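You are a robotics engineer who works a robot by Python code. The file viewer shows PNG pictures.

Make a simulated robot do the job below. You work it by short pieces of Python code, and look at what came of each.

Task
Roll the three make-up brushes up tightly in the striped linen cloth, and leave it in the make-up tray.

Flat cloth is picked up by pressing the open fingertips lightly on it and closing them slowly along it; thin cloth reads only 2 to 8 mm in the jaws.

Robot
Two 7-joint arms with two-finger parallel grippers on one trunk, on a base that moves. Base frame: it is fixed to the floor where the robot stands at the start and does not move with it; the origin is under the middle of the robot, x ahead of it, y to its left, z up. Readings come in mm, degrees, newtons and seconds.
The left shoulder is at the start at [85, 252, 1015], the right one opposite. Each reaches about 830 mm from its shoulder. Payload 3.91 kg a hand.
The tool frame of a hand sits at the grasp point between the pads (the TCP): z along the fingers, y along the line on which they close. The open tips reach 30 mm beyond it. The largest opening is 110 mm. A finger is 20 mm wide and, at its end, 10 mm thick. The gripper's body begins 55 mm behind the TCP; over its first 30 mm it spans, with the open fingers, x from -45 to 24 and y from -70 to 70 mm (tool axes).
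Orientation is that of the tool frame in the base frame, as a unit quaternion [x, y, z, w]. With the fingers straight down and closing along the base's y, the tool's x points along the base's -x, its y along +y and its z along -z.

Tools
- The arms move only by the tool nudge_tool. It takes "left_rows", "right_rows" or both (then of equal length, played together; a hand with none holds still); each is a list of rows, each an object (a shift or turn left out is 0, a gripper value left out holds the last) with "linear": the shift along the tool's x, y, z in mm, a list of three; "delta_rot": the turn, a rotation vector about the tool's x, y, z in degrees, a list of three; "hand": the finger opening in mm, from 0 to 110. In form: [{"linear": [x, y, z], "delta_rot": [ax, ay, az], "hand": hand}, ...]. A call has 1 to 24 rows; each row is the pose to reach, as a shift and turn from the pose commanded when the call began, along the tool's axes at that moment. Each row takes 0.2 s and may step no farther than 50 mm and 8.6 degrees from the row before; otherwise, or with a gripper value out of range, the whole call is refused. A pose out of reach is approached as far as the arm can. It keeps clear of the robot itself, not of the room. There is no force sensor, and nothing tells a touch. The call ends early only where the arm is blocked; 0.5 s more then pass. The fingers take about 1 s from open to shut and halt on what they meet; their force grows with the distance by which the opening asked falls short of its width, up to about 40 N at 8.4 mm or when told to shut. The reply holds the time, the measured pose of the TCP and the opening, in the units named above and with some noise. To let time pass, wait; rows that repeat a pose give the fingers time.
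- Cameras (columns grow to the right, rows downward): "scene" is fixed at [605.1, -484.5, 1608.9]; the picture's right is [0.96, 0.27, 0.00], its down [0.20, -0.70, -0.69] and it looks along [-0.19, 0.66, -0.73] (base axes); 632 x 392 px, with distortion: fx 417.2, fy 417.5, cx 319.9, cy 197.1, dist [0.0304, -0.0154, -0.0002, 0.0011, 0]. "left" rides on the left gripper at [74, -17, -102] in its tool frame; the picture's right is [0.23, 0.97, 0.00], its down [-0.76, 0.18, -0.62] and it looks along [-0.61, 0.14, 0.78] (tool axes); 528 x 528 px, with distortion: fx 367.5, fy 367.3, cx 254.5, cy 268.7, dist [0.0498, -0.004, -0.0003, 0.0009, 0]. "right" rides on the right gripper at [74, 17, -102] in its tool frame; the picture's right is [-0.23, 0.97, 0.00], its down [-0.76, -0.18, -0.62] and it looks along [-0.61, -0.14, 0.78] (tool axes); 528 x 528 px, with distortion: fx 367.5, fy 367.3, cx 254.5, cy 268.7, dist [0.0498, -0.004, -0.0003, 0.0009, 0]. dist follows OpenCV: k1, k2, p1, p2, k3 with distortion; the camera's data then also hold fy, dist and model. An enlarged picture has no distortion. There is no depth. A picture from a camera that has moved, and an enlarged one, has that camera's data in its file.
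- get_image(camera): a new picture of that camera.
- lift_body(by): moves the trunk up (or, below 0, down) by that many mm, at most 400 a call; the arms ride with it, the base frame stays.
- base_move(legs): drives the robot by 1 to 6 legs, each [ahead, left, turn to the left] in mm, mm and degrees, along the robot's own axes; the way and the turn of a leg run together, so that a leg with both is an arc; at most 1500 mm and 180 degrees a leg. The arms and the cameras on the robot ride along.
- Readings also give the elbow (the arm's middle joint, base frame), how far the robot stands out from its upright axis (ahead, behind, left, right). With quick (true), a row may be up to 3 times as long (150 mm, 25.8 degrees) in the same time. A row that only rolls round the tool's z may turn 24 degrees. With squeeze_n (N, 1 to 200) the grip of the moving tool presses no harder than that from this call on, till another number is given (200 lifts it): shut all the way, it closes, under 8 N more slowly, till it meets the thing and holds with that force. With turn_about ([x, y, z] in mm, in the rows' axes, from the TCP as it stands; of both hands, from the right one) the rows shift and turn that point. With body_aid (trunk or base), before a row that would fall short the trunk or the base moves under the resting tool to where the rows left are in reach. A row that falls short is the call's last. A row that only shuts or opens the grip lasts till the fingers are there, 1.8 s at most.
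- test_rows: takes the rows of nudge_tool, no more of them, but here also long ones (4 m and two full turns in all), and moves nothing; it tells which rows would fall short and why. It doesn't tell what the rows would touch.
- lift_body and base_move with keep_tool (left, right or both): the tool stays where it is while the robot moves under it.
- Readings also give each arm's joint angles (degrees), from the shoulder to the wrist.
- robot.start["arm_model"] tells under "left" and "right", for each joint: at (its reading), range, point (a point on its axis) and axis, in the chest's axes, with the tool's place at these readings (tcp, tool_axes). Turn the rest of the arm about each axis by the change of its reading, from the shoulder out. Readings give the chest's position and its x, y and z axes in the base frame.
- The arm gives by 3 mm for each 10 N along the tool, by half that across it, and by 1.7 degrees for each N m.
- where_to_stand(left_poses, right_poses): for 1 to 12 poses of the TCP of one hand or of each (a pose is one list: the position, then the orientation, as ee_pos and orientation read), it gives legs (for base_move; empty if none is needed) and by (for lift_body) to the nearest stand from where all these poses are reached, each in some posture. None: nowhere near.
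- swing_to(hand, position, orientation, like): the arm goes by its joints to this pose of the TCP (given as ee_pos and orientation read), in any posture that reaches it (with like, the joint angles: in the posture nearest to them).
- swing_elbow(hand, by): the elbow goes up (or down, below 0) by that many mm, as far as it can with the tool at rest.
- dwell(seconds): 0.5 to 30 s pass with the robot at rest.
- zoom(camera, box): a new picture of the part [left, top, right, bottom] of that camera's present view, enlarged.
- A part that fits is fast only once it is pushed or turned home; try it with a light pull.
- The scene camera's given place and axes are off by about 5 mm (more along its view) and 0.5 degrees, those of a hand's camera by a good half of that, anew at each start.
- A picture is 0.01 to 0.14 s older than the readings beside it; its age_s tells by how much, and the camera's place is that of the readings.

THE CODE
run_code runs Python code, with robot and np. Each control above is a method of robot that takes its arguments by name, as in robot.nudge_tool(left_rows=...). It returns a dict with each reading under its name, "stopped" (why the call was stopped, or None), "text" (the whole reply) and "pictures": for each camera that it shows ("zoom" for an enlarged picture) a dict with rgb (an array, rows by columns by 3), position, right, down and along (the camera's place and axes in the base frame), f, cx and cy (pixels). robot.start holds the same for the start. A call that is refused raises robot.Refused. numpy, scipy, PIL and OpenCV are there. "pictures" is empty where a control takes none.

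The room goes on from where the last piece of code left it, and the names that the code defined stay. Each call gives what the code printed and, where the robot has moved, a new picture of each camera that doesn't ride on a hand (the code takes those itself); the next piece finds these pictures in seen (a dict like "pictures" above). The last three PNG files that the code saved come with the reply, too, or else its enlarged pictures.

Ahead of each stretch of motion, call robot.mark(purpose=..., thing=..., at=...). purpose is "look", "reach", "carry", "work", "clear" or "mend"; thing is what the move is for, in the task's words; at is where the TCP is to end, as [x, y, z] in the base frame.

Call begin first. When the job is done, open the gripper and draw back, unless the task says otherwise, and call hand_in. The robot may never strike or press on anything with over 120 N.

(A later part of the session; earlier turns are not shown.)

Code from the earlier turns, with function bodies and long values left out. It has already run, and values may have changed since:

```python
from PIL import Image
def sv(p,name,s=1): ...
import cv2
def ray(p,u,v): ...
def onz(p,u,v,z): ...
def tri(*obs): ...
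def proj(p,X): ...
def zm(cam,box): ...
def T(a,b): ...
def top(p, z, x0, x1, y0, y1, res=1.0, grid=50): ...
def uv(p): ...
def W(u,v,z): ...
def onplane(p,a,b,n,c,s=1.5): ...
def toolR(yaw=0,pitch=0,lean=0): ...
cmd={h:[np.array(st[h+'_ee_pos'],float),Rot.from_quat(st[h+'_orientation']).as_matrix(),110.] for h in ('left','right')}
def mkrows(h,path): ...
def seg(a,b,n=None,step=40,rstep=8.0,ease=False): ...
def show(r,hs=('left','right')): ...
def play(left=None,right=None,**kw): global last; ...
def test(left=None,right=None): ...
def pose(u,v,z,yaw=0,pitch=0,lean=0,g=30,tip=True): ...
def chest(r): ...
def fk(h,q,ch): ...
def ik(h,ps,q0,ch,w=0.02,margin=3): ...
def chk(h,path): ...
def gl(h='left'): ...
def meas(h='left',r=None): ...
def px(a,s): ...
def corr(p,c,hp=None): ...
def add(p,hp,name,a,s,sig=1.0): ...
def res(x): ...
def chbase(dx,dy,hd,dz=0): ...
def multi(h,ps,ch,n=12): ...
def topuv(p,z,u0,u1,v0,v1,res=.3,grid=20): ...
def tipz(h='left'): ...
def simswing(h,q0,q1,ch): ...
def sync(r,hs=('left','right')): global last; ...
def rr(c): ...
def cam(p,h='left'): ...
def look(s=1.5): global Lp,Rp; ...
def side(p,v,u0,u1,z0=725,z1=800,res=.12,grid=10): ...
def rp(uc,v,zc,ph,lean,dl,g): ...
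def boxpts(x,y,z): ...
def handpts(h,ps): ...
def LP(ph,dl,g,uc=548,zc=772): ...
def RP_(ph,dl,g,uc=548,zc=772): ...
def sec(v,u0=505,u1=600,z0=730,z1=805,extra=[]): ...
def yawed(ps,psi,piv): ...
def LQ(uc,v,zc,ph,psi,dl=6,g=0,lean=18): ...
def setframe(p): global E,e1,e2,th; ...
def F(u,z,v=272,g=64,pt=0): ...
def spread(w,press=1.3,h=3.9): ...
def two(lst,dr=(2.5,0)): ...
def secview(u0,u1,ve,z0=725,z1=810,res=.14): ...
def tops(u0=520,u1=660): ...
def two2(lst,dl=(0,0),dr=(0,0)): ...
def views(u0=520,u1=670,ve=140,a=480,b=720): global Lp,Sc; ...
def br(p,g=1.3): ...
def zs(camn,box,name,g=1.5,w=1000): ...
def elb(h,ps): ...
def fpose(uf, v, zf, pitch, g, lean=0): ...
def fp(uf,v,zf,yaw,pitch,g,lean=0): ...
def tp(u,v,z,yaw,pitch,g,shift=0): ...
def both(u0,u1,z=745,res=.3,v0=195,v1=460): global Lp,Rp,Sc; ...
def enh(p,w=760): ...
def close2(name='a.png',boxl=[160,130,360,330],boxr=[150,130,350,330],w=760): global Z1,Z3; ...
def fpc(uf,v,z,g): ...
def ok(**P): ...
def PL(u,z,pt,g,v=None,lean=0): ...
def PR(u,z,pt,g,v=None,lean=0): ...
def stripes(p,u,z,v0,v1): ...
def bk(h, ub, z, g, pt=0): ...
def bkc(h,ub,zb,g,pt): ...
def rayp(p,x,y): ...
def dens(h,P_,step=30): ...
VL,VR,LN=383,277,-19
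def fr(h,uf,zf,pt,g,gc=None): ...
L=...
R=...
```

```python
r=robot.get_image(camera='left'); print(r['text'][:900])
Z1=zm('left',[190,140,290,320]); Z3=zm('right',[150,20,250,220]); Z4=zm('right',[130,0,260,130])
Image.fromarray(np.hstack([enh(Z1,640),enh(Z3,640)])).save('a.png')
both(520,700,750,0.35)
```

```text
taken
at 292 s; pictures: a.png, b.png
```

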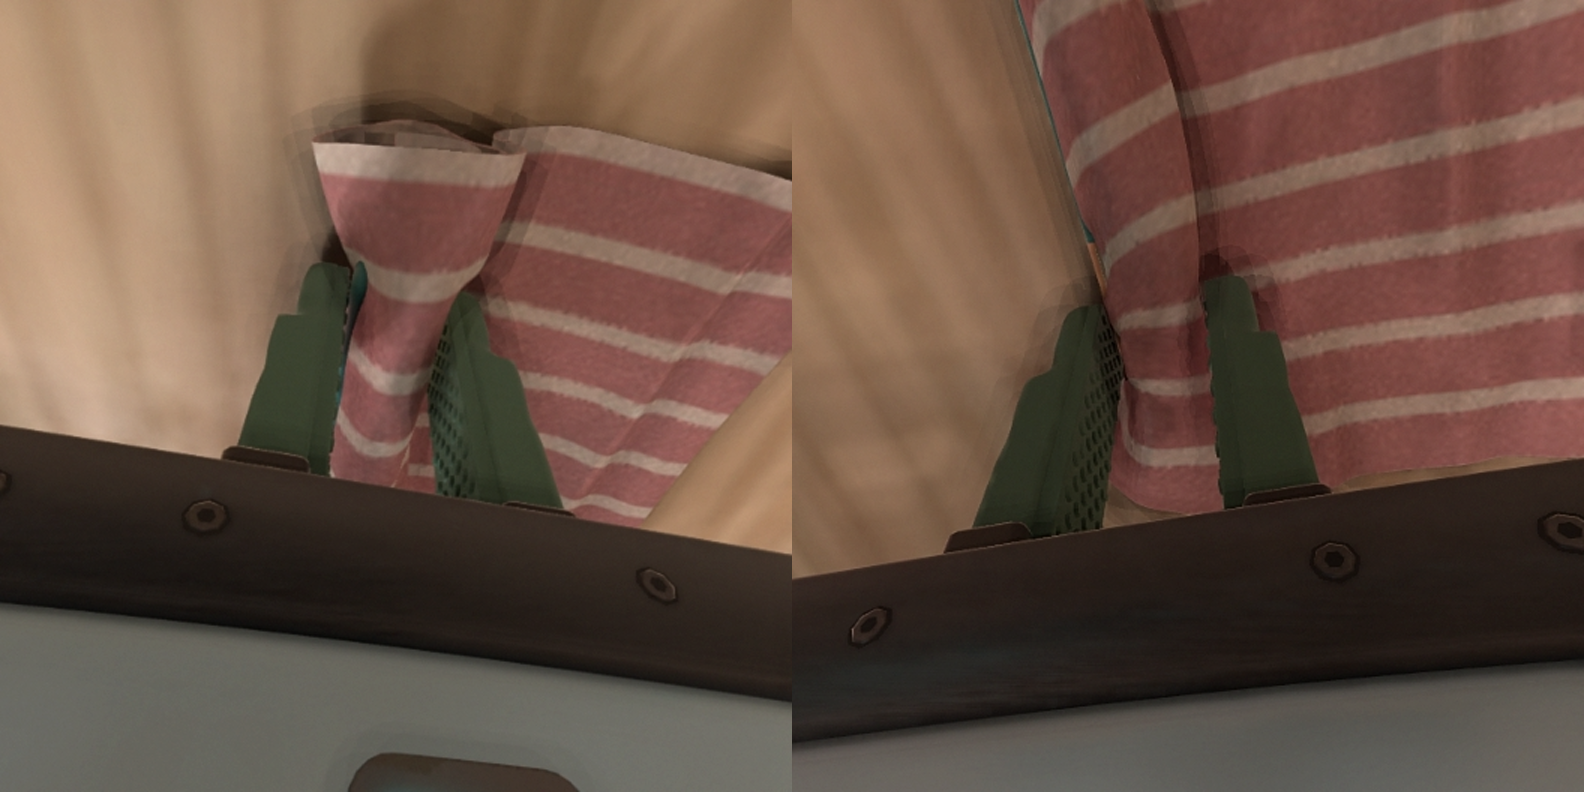

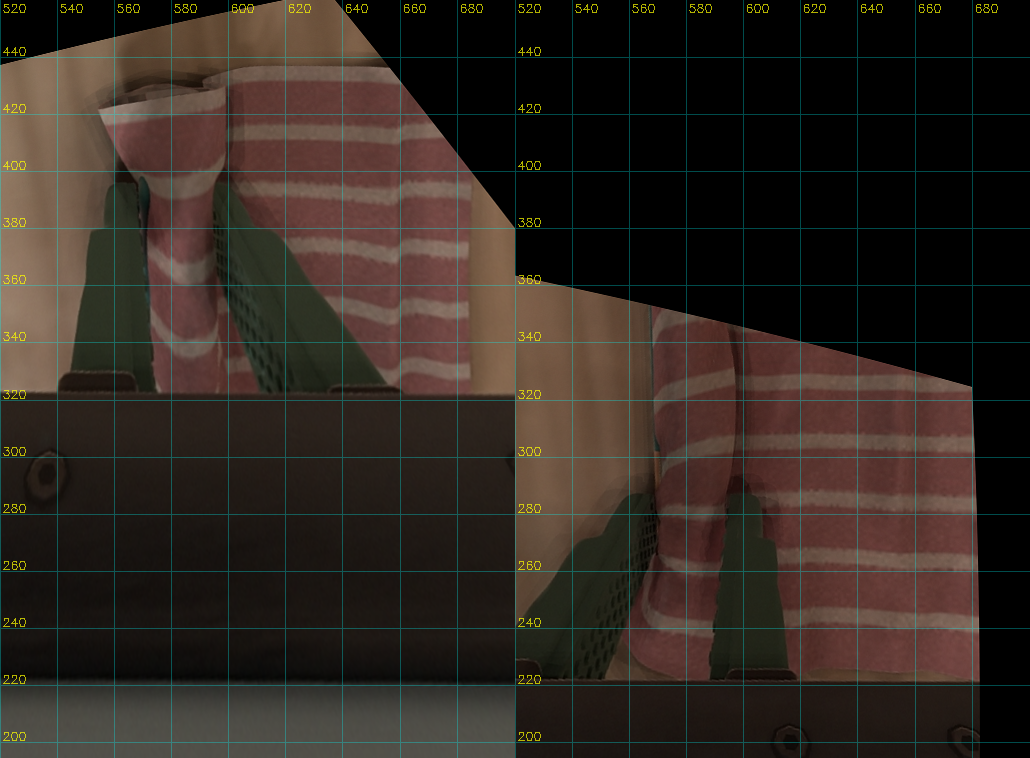

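```python
L=[[cmd['left'][0],cmd['left'][1],25]]; R=[[cmd['right'][0],cmd['right'][1],22]]
robot.mark(purpose='mend',thing='ease the grip on the half-rolled cloth',at=list(map(float,L[-1][0])))
play(left=L,right=R,squeeze_n=4)
Z1=zm('left',[170,70,370,320]); Z3=zm('right',[130,0,330,250])
Image.fromarray(np.hstack([enh(Z1,760),enh(Z3,760)])).save('a.png')
```

```text
left uvz [578.5 385.  772.3] err [0.  2.  0.3] rerr [ 0.2 -0.2  0.3] w 25.6 elbow [297.1, 573.0, 1030.4] q [128.7, 28.8, -106.0, 79.7, 96.0, -76.8, -49.4]
right uvz [583.9 266.7 775.7] err [ 0.4 -0.5  1.8] rerr [ 0.1 -0.1  0.1] w 25.0 elbow [464.4, -52.9, 961.3] q [115.1, 6.5, -85.8, 69.4, -93.9, 71.3, -19.1]
t 293.1 stopped None chest [68.5, 125.6, 1027.9]
at 294 s; pictures: scene, a.png
```

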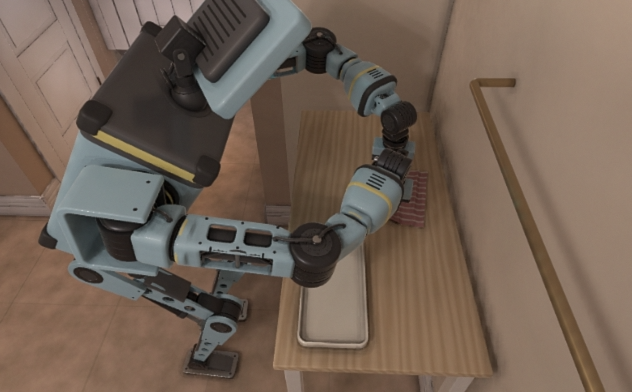

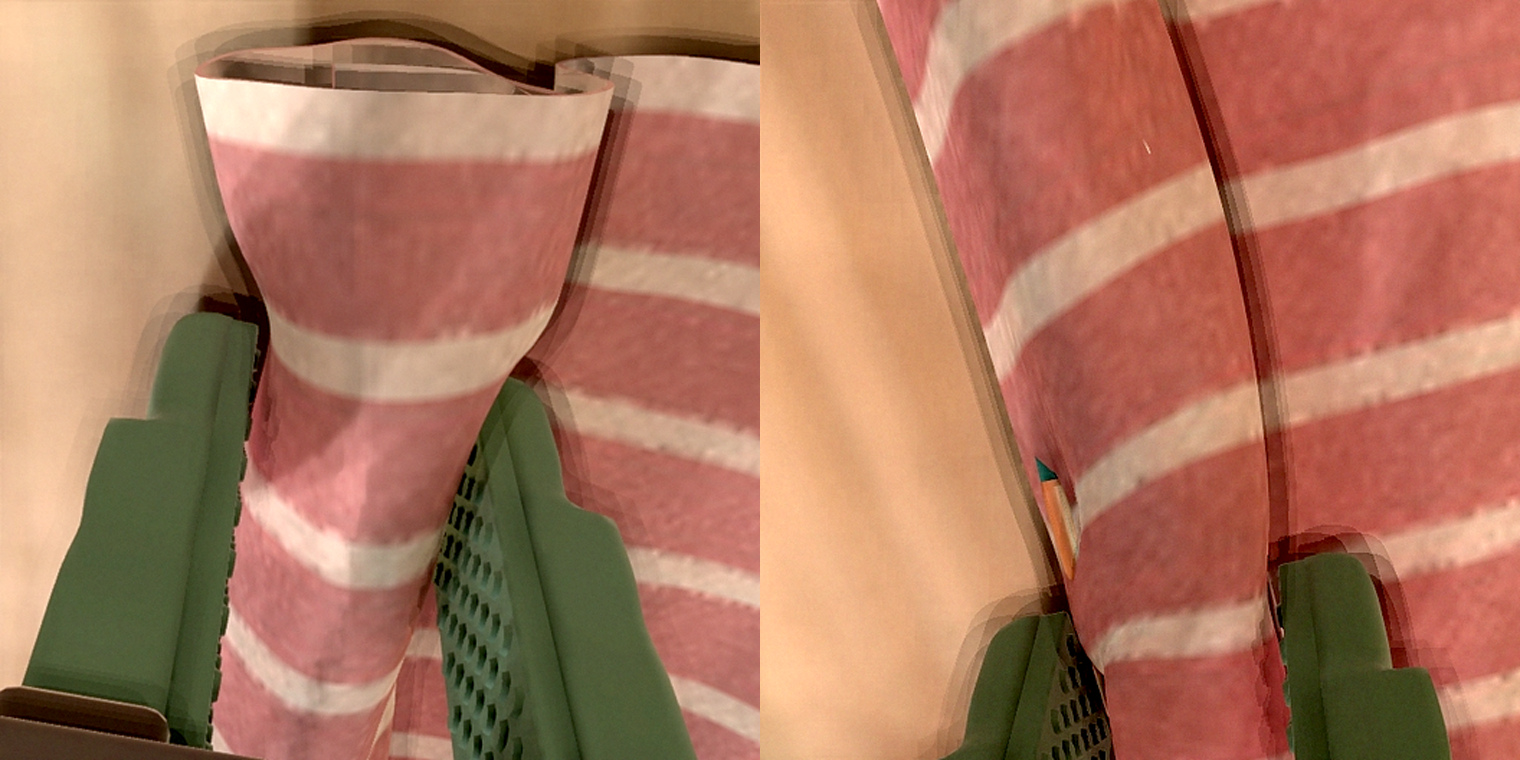

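```python
def two3(lst,gl_=21,gr_=22,du=5,dz=3.5):
    return dict(left=[pose(u,VL,z,0,pt,0,gl_) for u,z,pt in lst],right=[pose(u+du,VR,z+dz,0,pt,LN,gr_) for u,z,pt in lst])
P=two3([(578.5,742.5,0),(578.5,746,0),(578,756,0),(576,774,0),(569,795,0),(556,815,0),(537,830,0),(513,839,0),(490,842,0),(472,842,0),(463,841,0),(461,840,0)])
if ok(**P):
    robot.mark(purpose='work',thing='lift the bundle to wind the cloth under it',at=list(map(float,P['left'][-1][0])))
    play(**P,squeeze_n=4)
    Lp=gl('left');Rp=gl('right')
    Image.fromarray(np.hstack([cv2.resize(br(Lp),None,fx=1.5,fy=1.5,interpolation=cv2.INTER_CUBIC),cv2.resize(br(Rp),None,fx=1.5,fy=1.5,interpolation=cv2.INTER_CUBIC)])).save('a.png')
    zs('scene',[300,130,400,230],'c.png',1.5,800)
```

```text
left uvz [461.9 385.7 870.8] err [0.9 2.7 0.8] rerr [ 0.2 -0.2  0.3] w 20.7 elbow [229.0, 636.8, 1085.3] q [141.9, 43.9, -103.8, 111.0, 100.8, -84.1, -34.1]
right uvz [466.3 267.8 871.9] err [0.3 0.6 0. ] rerr [ 0.1 -0.1  0.1] w 21.8 elbow [470.5, -74.2, 1018.4] q [124.3, 10.7, -83.8, 97.2, -91.8, 77.2, 5.9]
t 299.9 stopped None chest [69.3, 125.7, 1029.1]
at 300 s; pictures: scene, a.png, c.png
```

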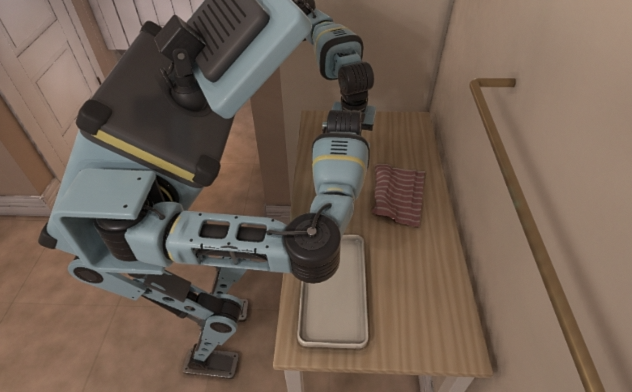

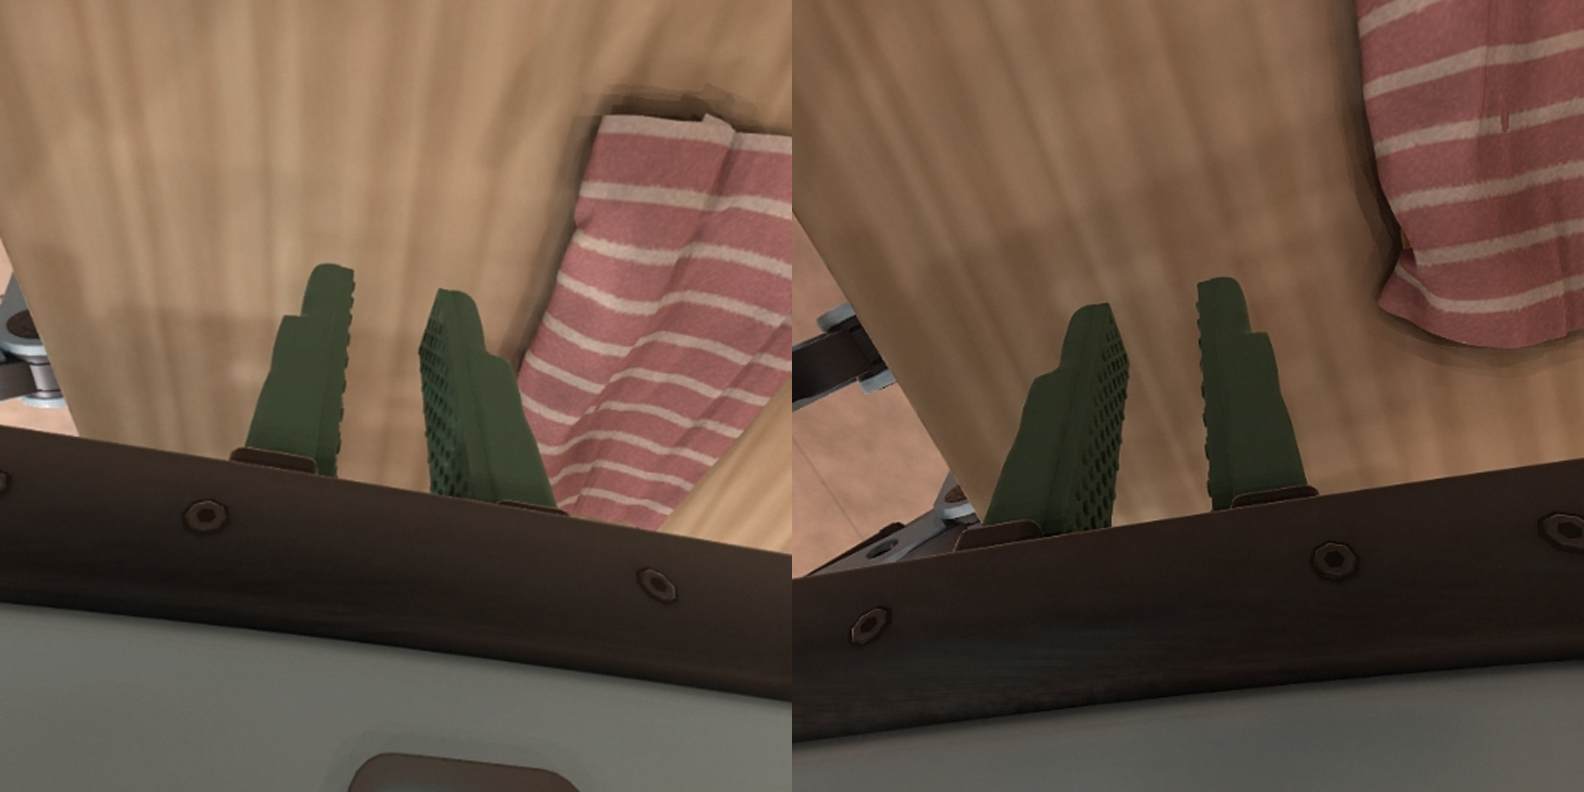

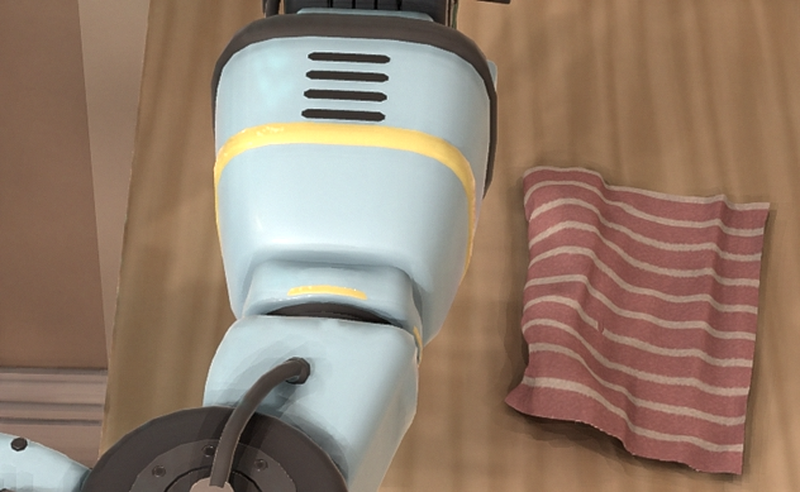

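```python
both(500,700,750,0.35,200,460)
zs('scene',[365,158,435,232],'c.png',1.6,900)
Z1=zm('left',[330,50,528,360]); Z3=zm('right',[330,0,528,260])
Image.fromarray(np.hstack([enh(Z1,760),enh(Z3,760)])).save('a.png')
```

```text
at 300 s; pictures: b.png, c.png, a.png
```

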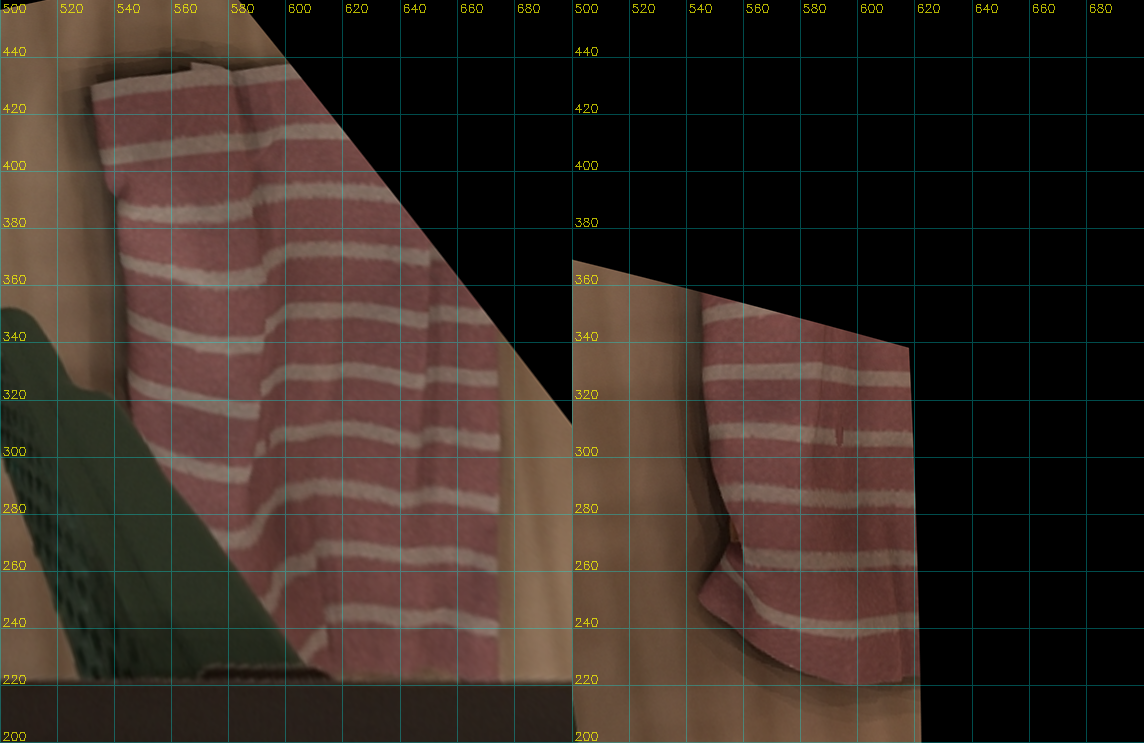

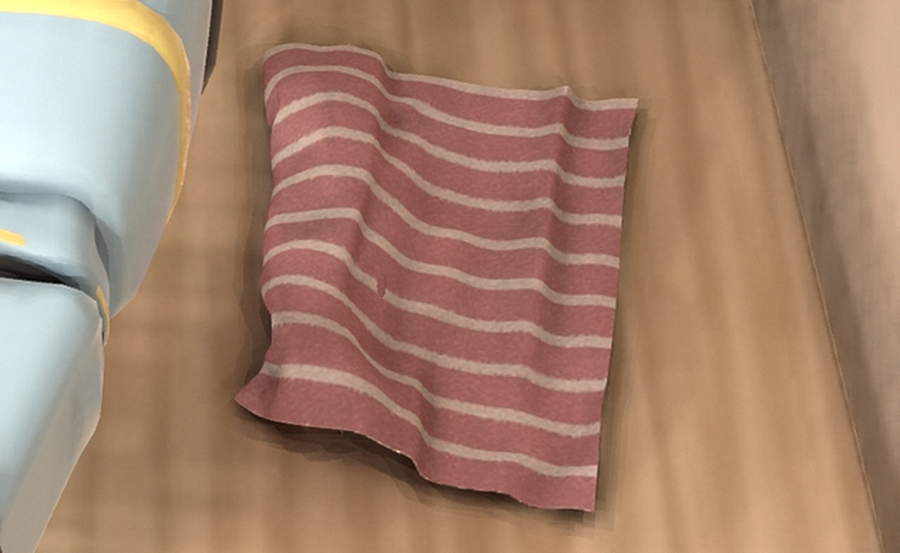

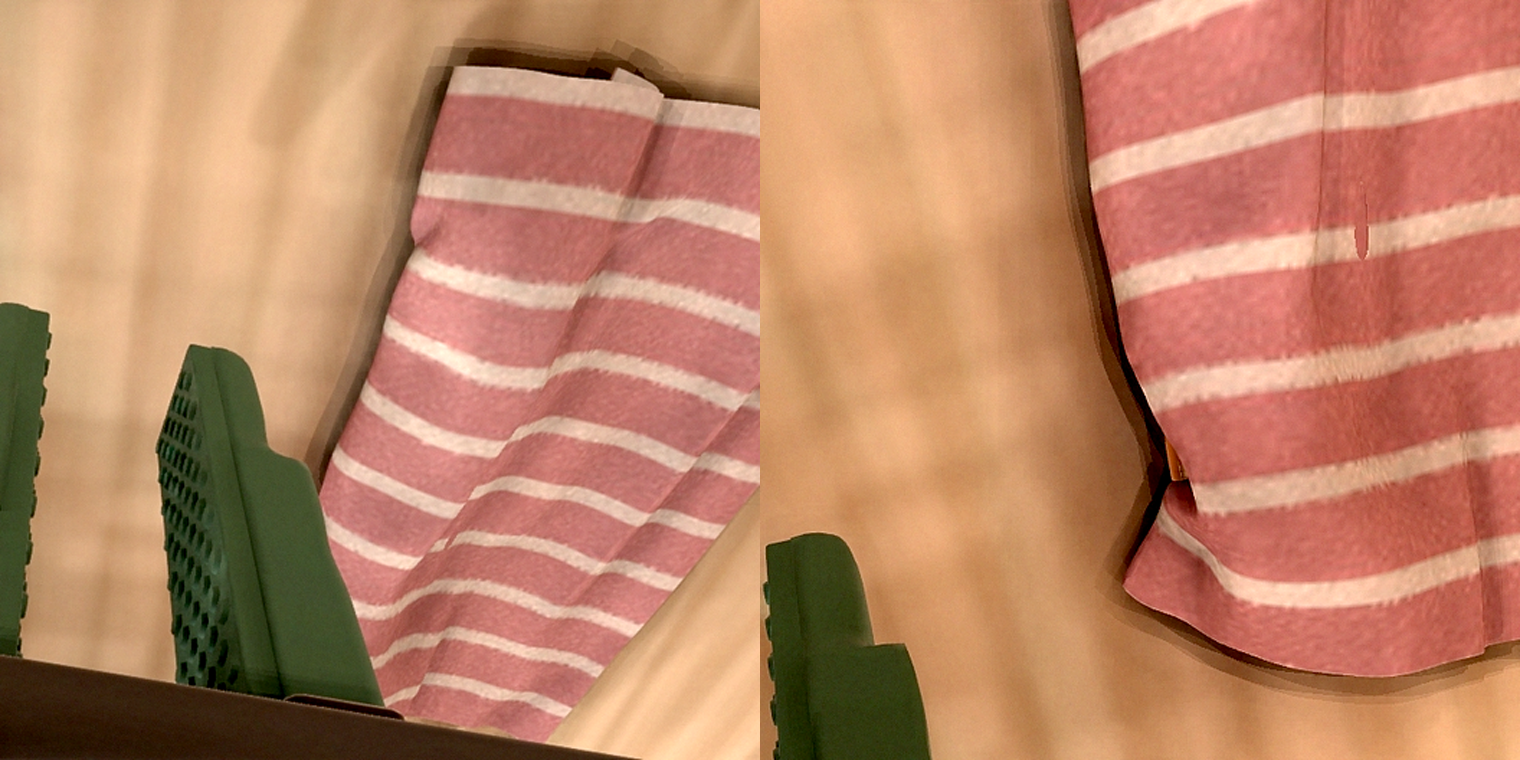

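```python
Image.fromarray(br({'rgb':secview(520,700,224,z1=820,res=.14)},1.6)).save('c.png')
Z3=zm('right',[370,120,480,240])
Image.fromarray(enh(Z3,800)).save('a.png')
Z1=zm('left',[370,50,528,200])
Image.fromarray(enh(Z1,800)).save('b.png')
```

```text
at 300 s; pictures: c.png, a.png, b.png
```

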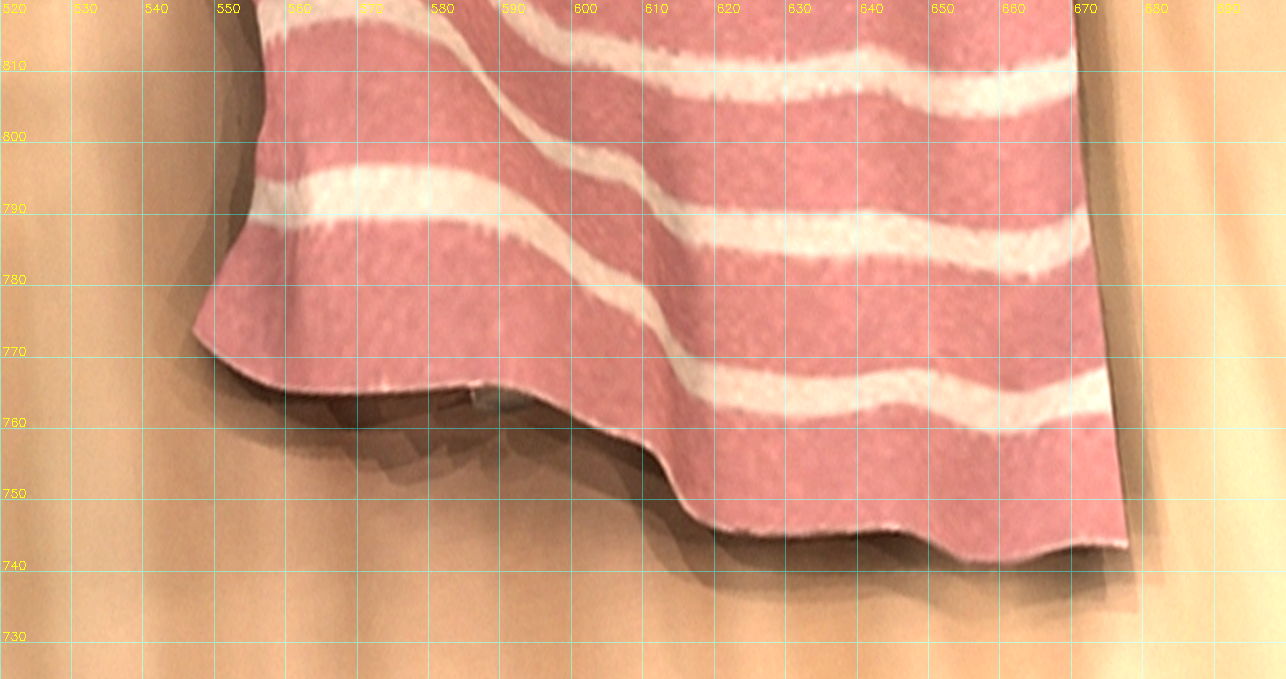

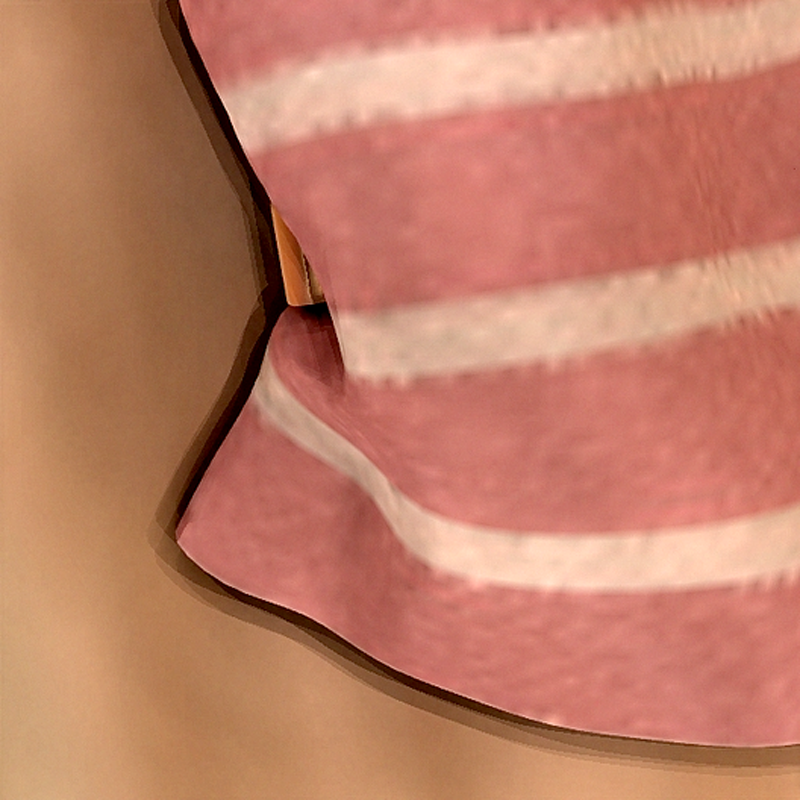

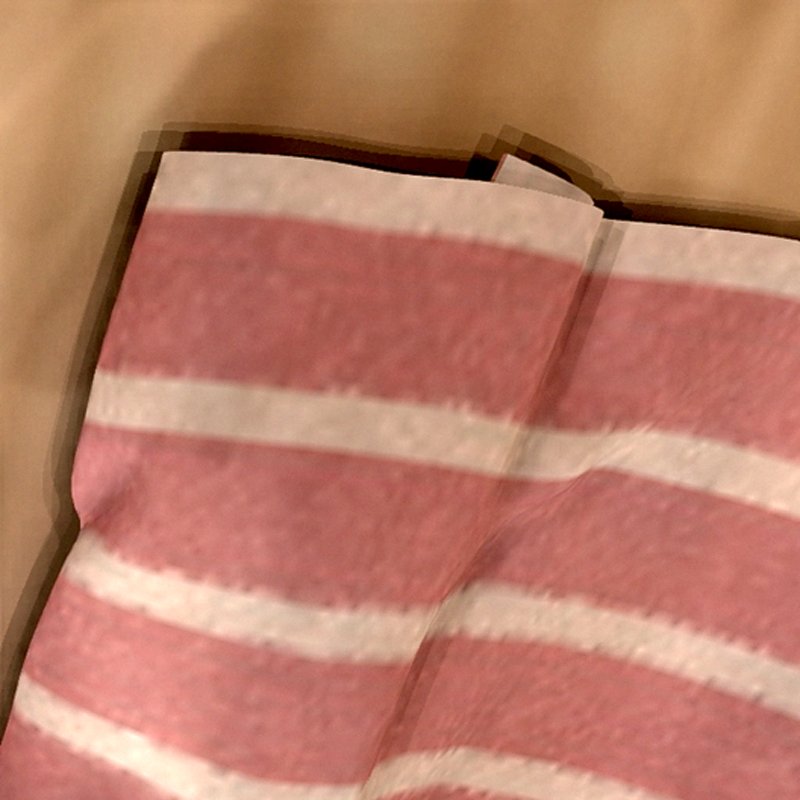

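```python
VL,VR,LN=398,254,0
for pt in (0,-6,-12,-18):
    a=[PL(678,741,pt,26)]; b=[PR(678,741,pt,26)]
    print(pt,'L',ok(left=a),'R',ok(right=b))
    print(elb('left',a[0]),elb('right',b[0]))
```

```text
right hand would fall short: row 1 (row 1: the arm would meet the robot's body; short by 32.0 mm and 2.0 degrees; no clear posture reaches the last pose from here; it does with the base 100.0 mm ahead and 0.0 to the left; it does with the tool turned by [22.0, -20.0, 0.0] degrees about the base axes; with body_aid the robot looks for a place from which the rows are in reach)
0 L True R False
(array([ 449.,  377., 1003.]), array([ 123.,    9., -104.,   34.,  101.,  -81.,  -75.]), np.float64(0.06)) (array([413.,  -7., 989.]), array([119., -20., -89.,  11., -94.,  82., -49.]), np.float64(15.1))
right hand would fall short: row 1 (row 1: the arm is stretched; short by 10.0 mm and 1.0 degrees; the last pose is in reach with the trunk moved by -50.0 mm; with body_aid the robot looks for a place from which the rows are in reach)
-6 L True R False
(array([ 444.,  418., 1012.]), array([ 125.,   16., -105.,   49.,   97.,  -74.,  -66.]), np.float64(0.03)) (array([413.,  -7., 987.]), array([119., -20., -90.,  13., -97.,  80., -46.]), np.float64(2.73))
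-12 L True R True
(array([ 438.,  446., 1018.]), array([ 126.,   21., -106.,   60.,   93.,  -67.,  -60.]), np.float64(0.02)) (array([431., -56., 989.]), array([ 120.,  -11.,  -95.,   35., -100.,   77.,  -33.]), np.float64(0.05))
-18 L True R True
(array([ 431.,  468., 1021.]), array([ 127.,   25., -107.,   68.,   87.,  -61.,  -53.]), np.float64(0.01)) (array([437., -80., 992.]), array([ 121.,   -7.,  -98.,   46., -104.,   74.,  -24.]), np.float64(0.02))
at 300 s; pictures: scene
```

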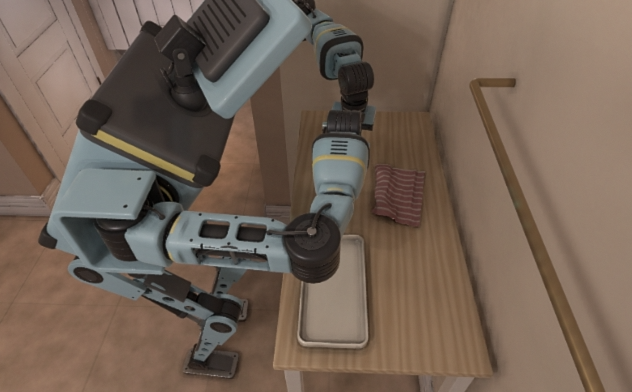

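```python
L=seg(cmd['left'],PL(560,828,-4,24,390),3)+seg(PL(560,828,-4,24,390),PL(650,800,-8,24,396),3)+[PL(668,785,-9,24,398),PL(674,773,-9,24,398)]
a=pose(564,266,830,0,-5,-11,24); b=pose(652,256,801,0,-11,-2,24)
R=seg(cmd['right'],a,3)+seg(a,b,3)+[PR(669,786,-13,24,254),PR(675,774,-13,24,254)]
print(chk('left',L),chk('right',R))
if ok(left=L,right=R):
    robot.mark(purpose='mend',thing='free edge of the cloth, to open the wrap',at=list(map(float,L[-1][0])))
    play(left=L,right=R,squeeze_n=20)
    print(tipz('left'),tipz('right'))
    both(560,720,742,0.35)
    Z1=cam(zm('left',[190,100,340,250]),'left'); Z3=cam(zm('right',[170,100,320,250]),'right')
    A=topuv(Z1,742,640,705,375,440,.09,10); B=topuv(Z3,742,640,705,215,280,.09,10)
    Image.fromarray(np.clip(np.hstack([A,B])*1.6,0,255).astype(np.uint8)).save('c.png')
```

```text
(8, [np.float64(32.635674310493016), np.float64(1.333333333333335)]) (8, [np.float64(32.16779162163629), np.float64(3.6044098606524395)])
left uvz [668.2 398.9 801.6] err [-1.1  0.9 -1. ] rerr [-0.3  0.   0. ] w 25.1 elbow [325.7, 530.8, 1031.7] q [128.4, 20.3, -104.2, 57.8, 96.0, -72.9, -62.3]
right uvz [669.7 255.9 804.6] err [1.5 1.9 1.4] rerr [0.2 0.1 0.1] w 23.6 elbow [440.9, 36.2, 1007.7] q [123.2, -9.1, -94.2, 39.7, -99.2, 79.6, -30.5]
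t 301.9 stopped None chest [69.1, 125.6, 1029.5]
[672.9 398.7 772. ] [676.4 256.  775.4]
at 302 s; pictures: scene, a.png, b.png, c.png
```

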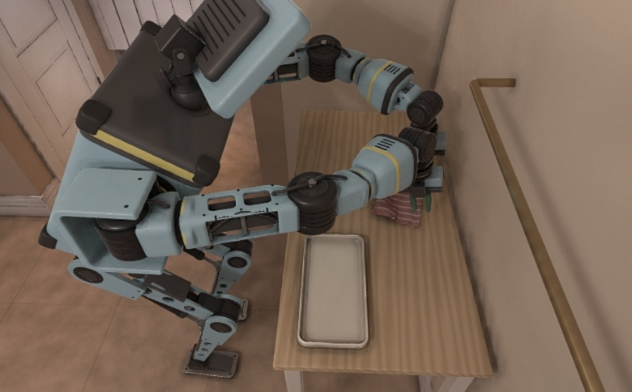

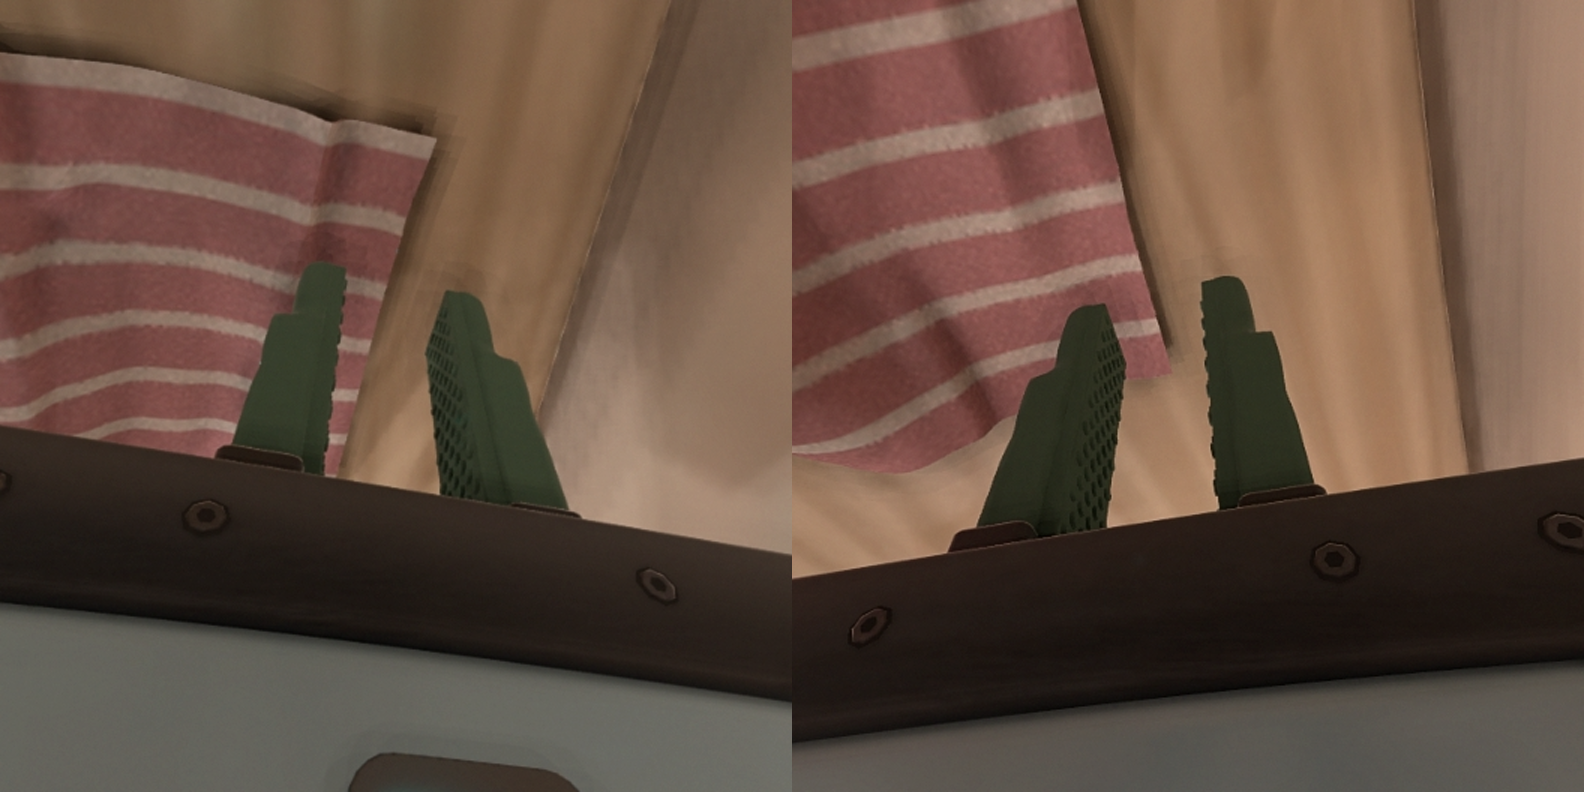

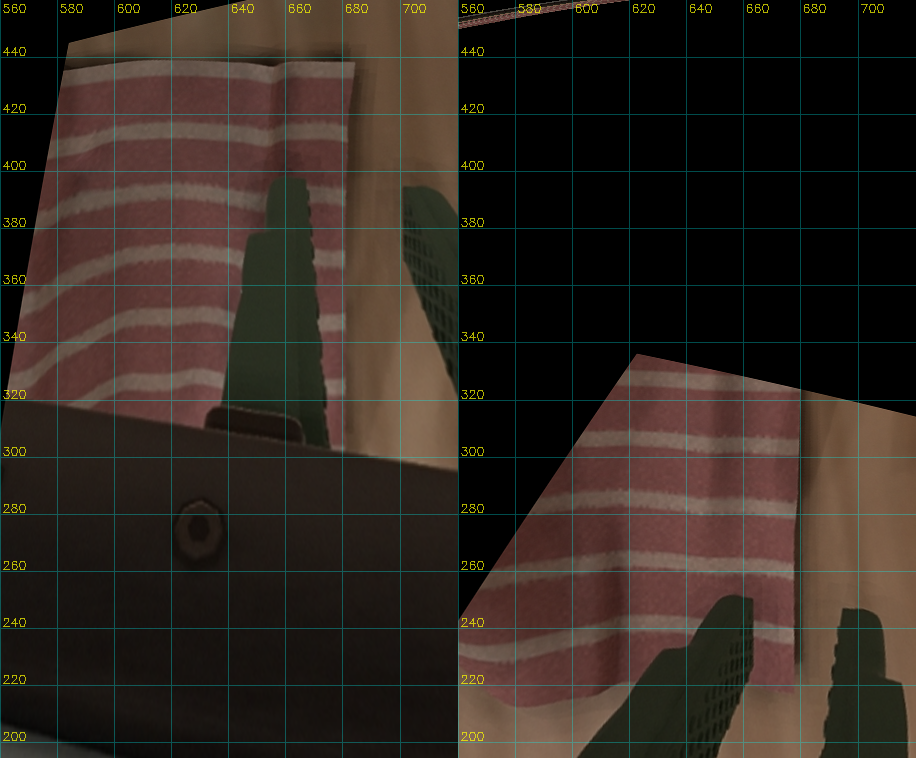

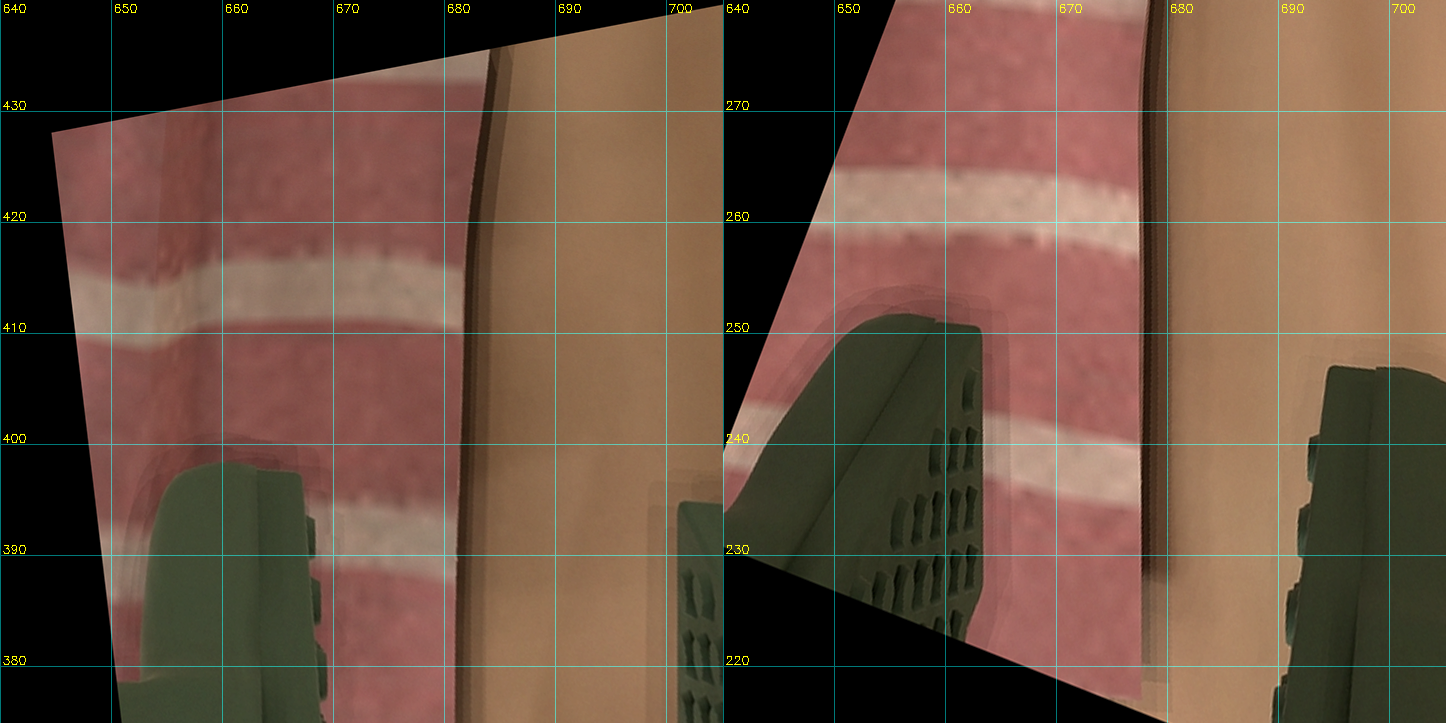

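```python
L=[fr('left',669,756,-6,22),fr('left',671,746,-4,22),fr('left',671,740.6,-3,22)]+[fr('left',671,740.6,-3,max(g,2),g) for g in (17,12,7,0,0)]
R=[fr('right',665,757,-13,20),fr('right',666.5,747,-13,20),fr('right',666.5,741.0,-12,20)]+[fr('right',666.5,z,p,max(g,2),g) for g,p,z in ((16,-10,740.7),(12,-8,740.5),(7,-8,740.5),(0,-8,740.5),(0,-8,740.5))]
if ok(left=L,right=R):
    robot.mark(purpose='mend',thing='free edge of the cloth, to open the wrap',at=list(map(float,L[-1][0])))
    play(left=L,right=R,squeeze_n=20)
    print(tipz('left'),tipz('right'))
    close2('c.png')
```

```text
left uvz [670.7 400.2 771. ] err [0.3 2.2 0.4] rerr [-0.1 -0.1  0. ] w 0.2 elbow [337.4, 503.5, 1009.7] q [124.3, 14.9, -103.0, 46.3, 97.8, -77.3, -68.5]
right uvz [664.1 256.1 772.6] err [0.8 2.1 2.3] rerr [ 0.1 -0.3  0.1] w 1.9 elbow [429.4, 50.9, 990.5] q [119.8, -12.5, -93.4, 31.3, -97.2, 79.8, -35.9]
t 303.7 stopped None chest [68.8, 125.6, 1029.5]
[672.4 400.1 741. ] [668.5 256.1 742.9]
at 304 s; pictures: scene, c.png
```

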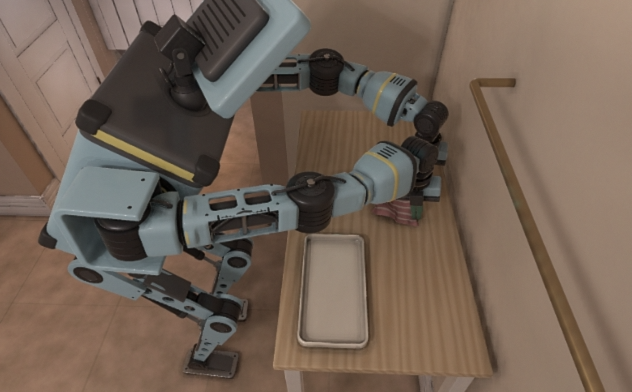

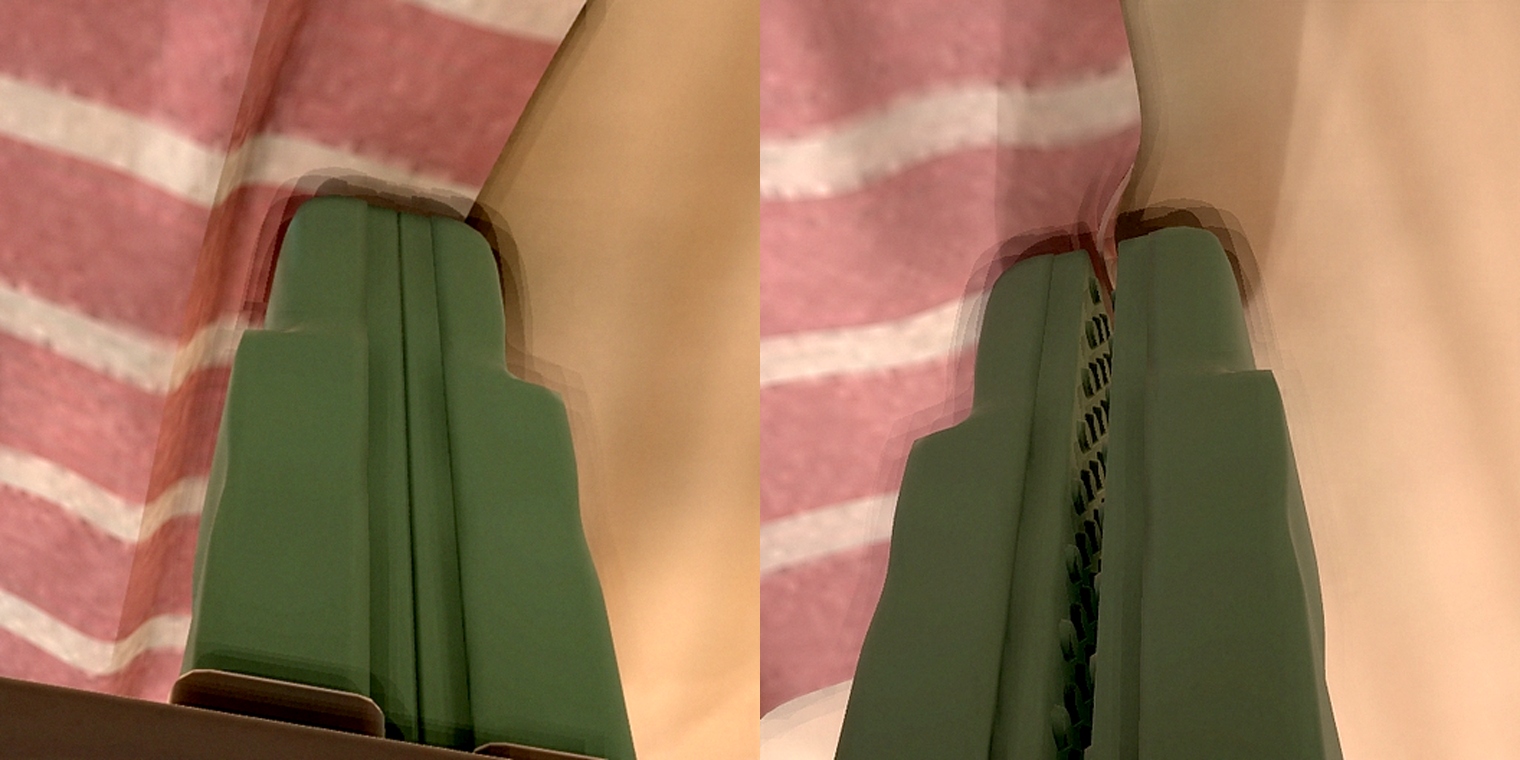

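```python
L=[fr('left',671,744,-1,8),fr('left',669.5,745,3,20),fr('left',669,741,5,21),fr('left',669,740.3,5,17)]+[fr('left',669,740.0,5,max(g,2),g) for g in (13,9,5,0,0)]
if ok(left=L):
    robot.mark(purpose='mend',thing='free edge of the cloth, to open the wrap',at=list(map(float,L[-1][0])))
    play(left=L,squeeze_n=20)
    print(tipz('left'),tipz('right'))
    close2('c.png')
```

```text
left hand would fall short: row 3, 4 (row 3: the arm is stretched; short by 4.0 mm and 2.0 degrees; another posture of the arm reaches the last pose; with body_aid the robot looks for a place from which the rows are in reach)
at 304 s; pictures: scene
```

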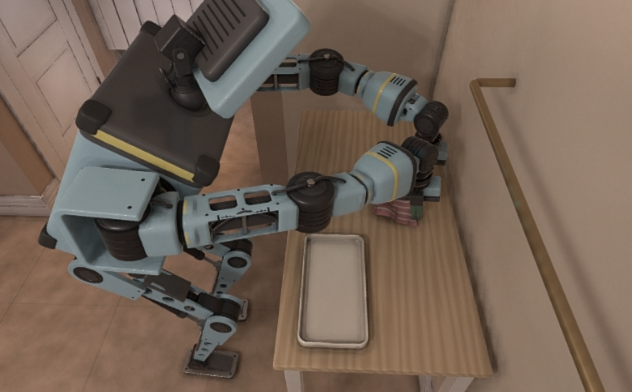

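```python
L=[fr('left',671,745,-3,6),fr('left',668,753,-2,16),fr('left',665,757,-1,24),fr('left',664,758,-1,26)]
R=[PR(667,750,-9,0),PR(666,762,-10,0),PR(664,773,-11,0),PR(662,779,-11,0)]
if ok(left=L,right=R):
    robot.mark(purpose='mend',thing='free edge of the cloth, to open the wrap',at=list(map(float,L[-1][0])))
    play(left=L,right=R,squeeze_n=20)
    print(tipz('left'),tipz('right'))
    both(560,720,745,0.35)
    close2('c.png',[160,80,380,300],[150,80,370,300])
```

```text
left uvz [674.7 400.2 790.9] err [-1.8  2.2  2.7] rerr [-0.1 -0.1 -0.1] w 26.0 elbow [346.8, 484.5, 1013.6] q [124.9, 11.5, -101.8, 39.0, 99.1, -81.7, -72.5]
right uvz [655.9 254.2 809.6] err [-0.4  0.2  1.2] rerr [0.2 0.3 0.2] w 1.9 elbow [442.7, 34.8, 1012.0] q [123.7, -7.9, -93.2, 42.8, -97.8, 81.8, -29.2]
t 305.2 stopped None chest [69.2, 125.6, 1029.5]
[675.2 400.2 760.9] [661.5 254.3 780.1]
at 305 s; pictures: scene, a.png, b.png, c.png
```

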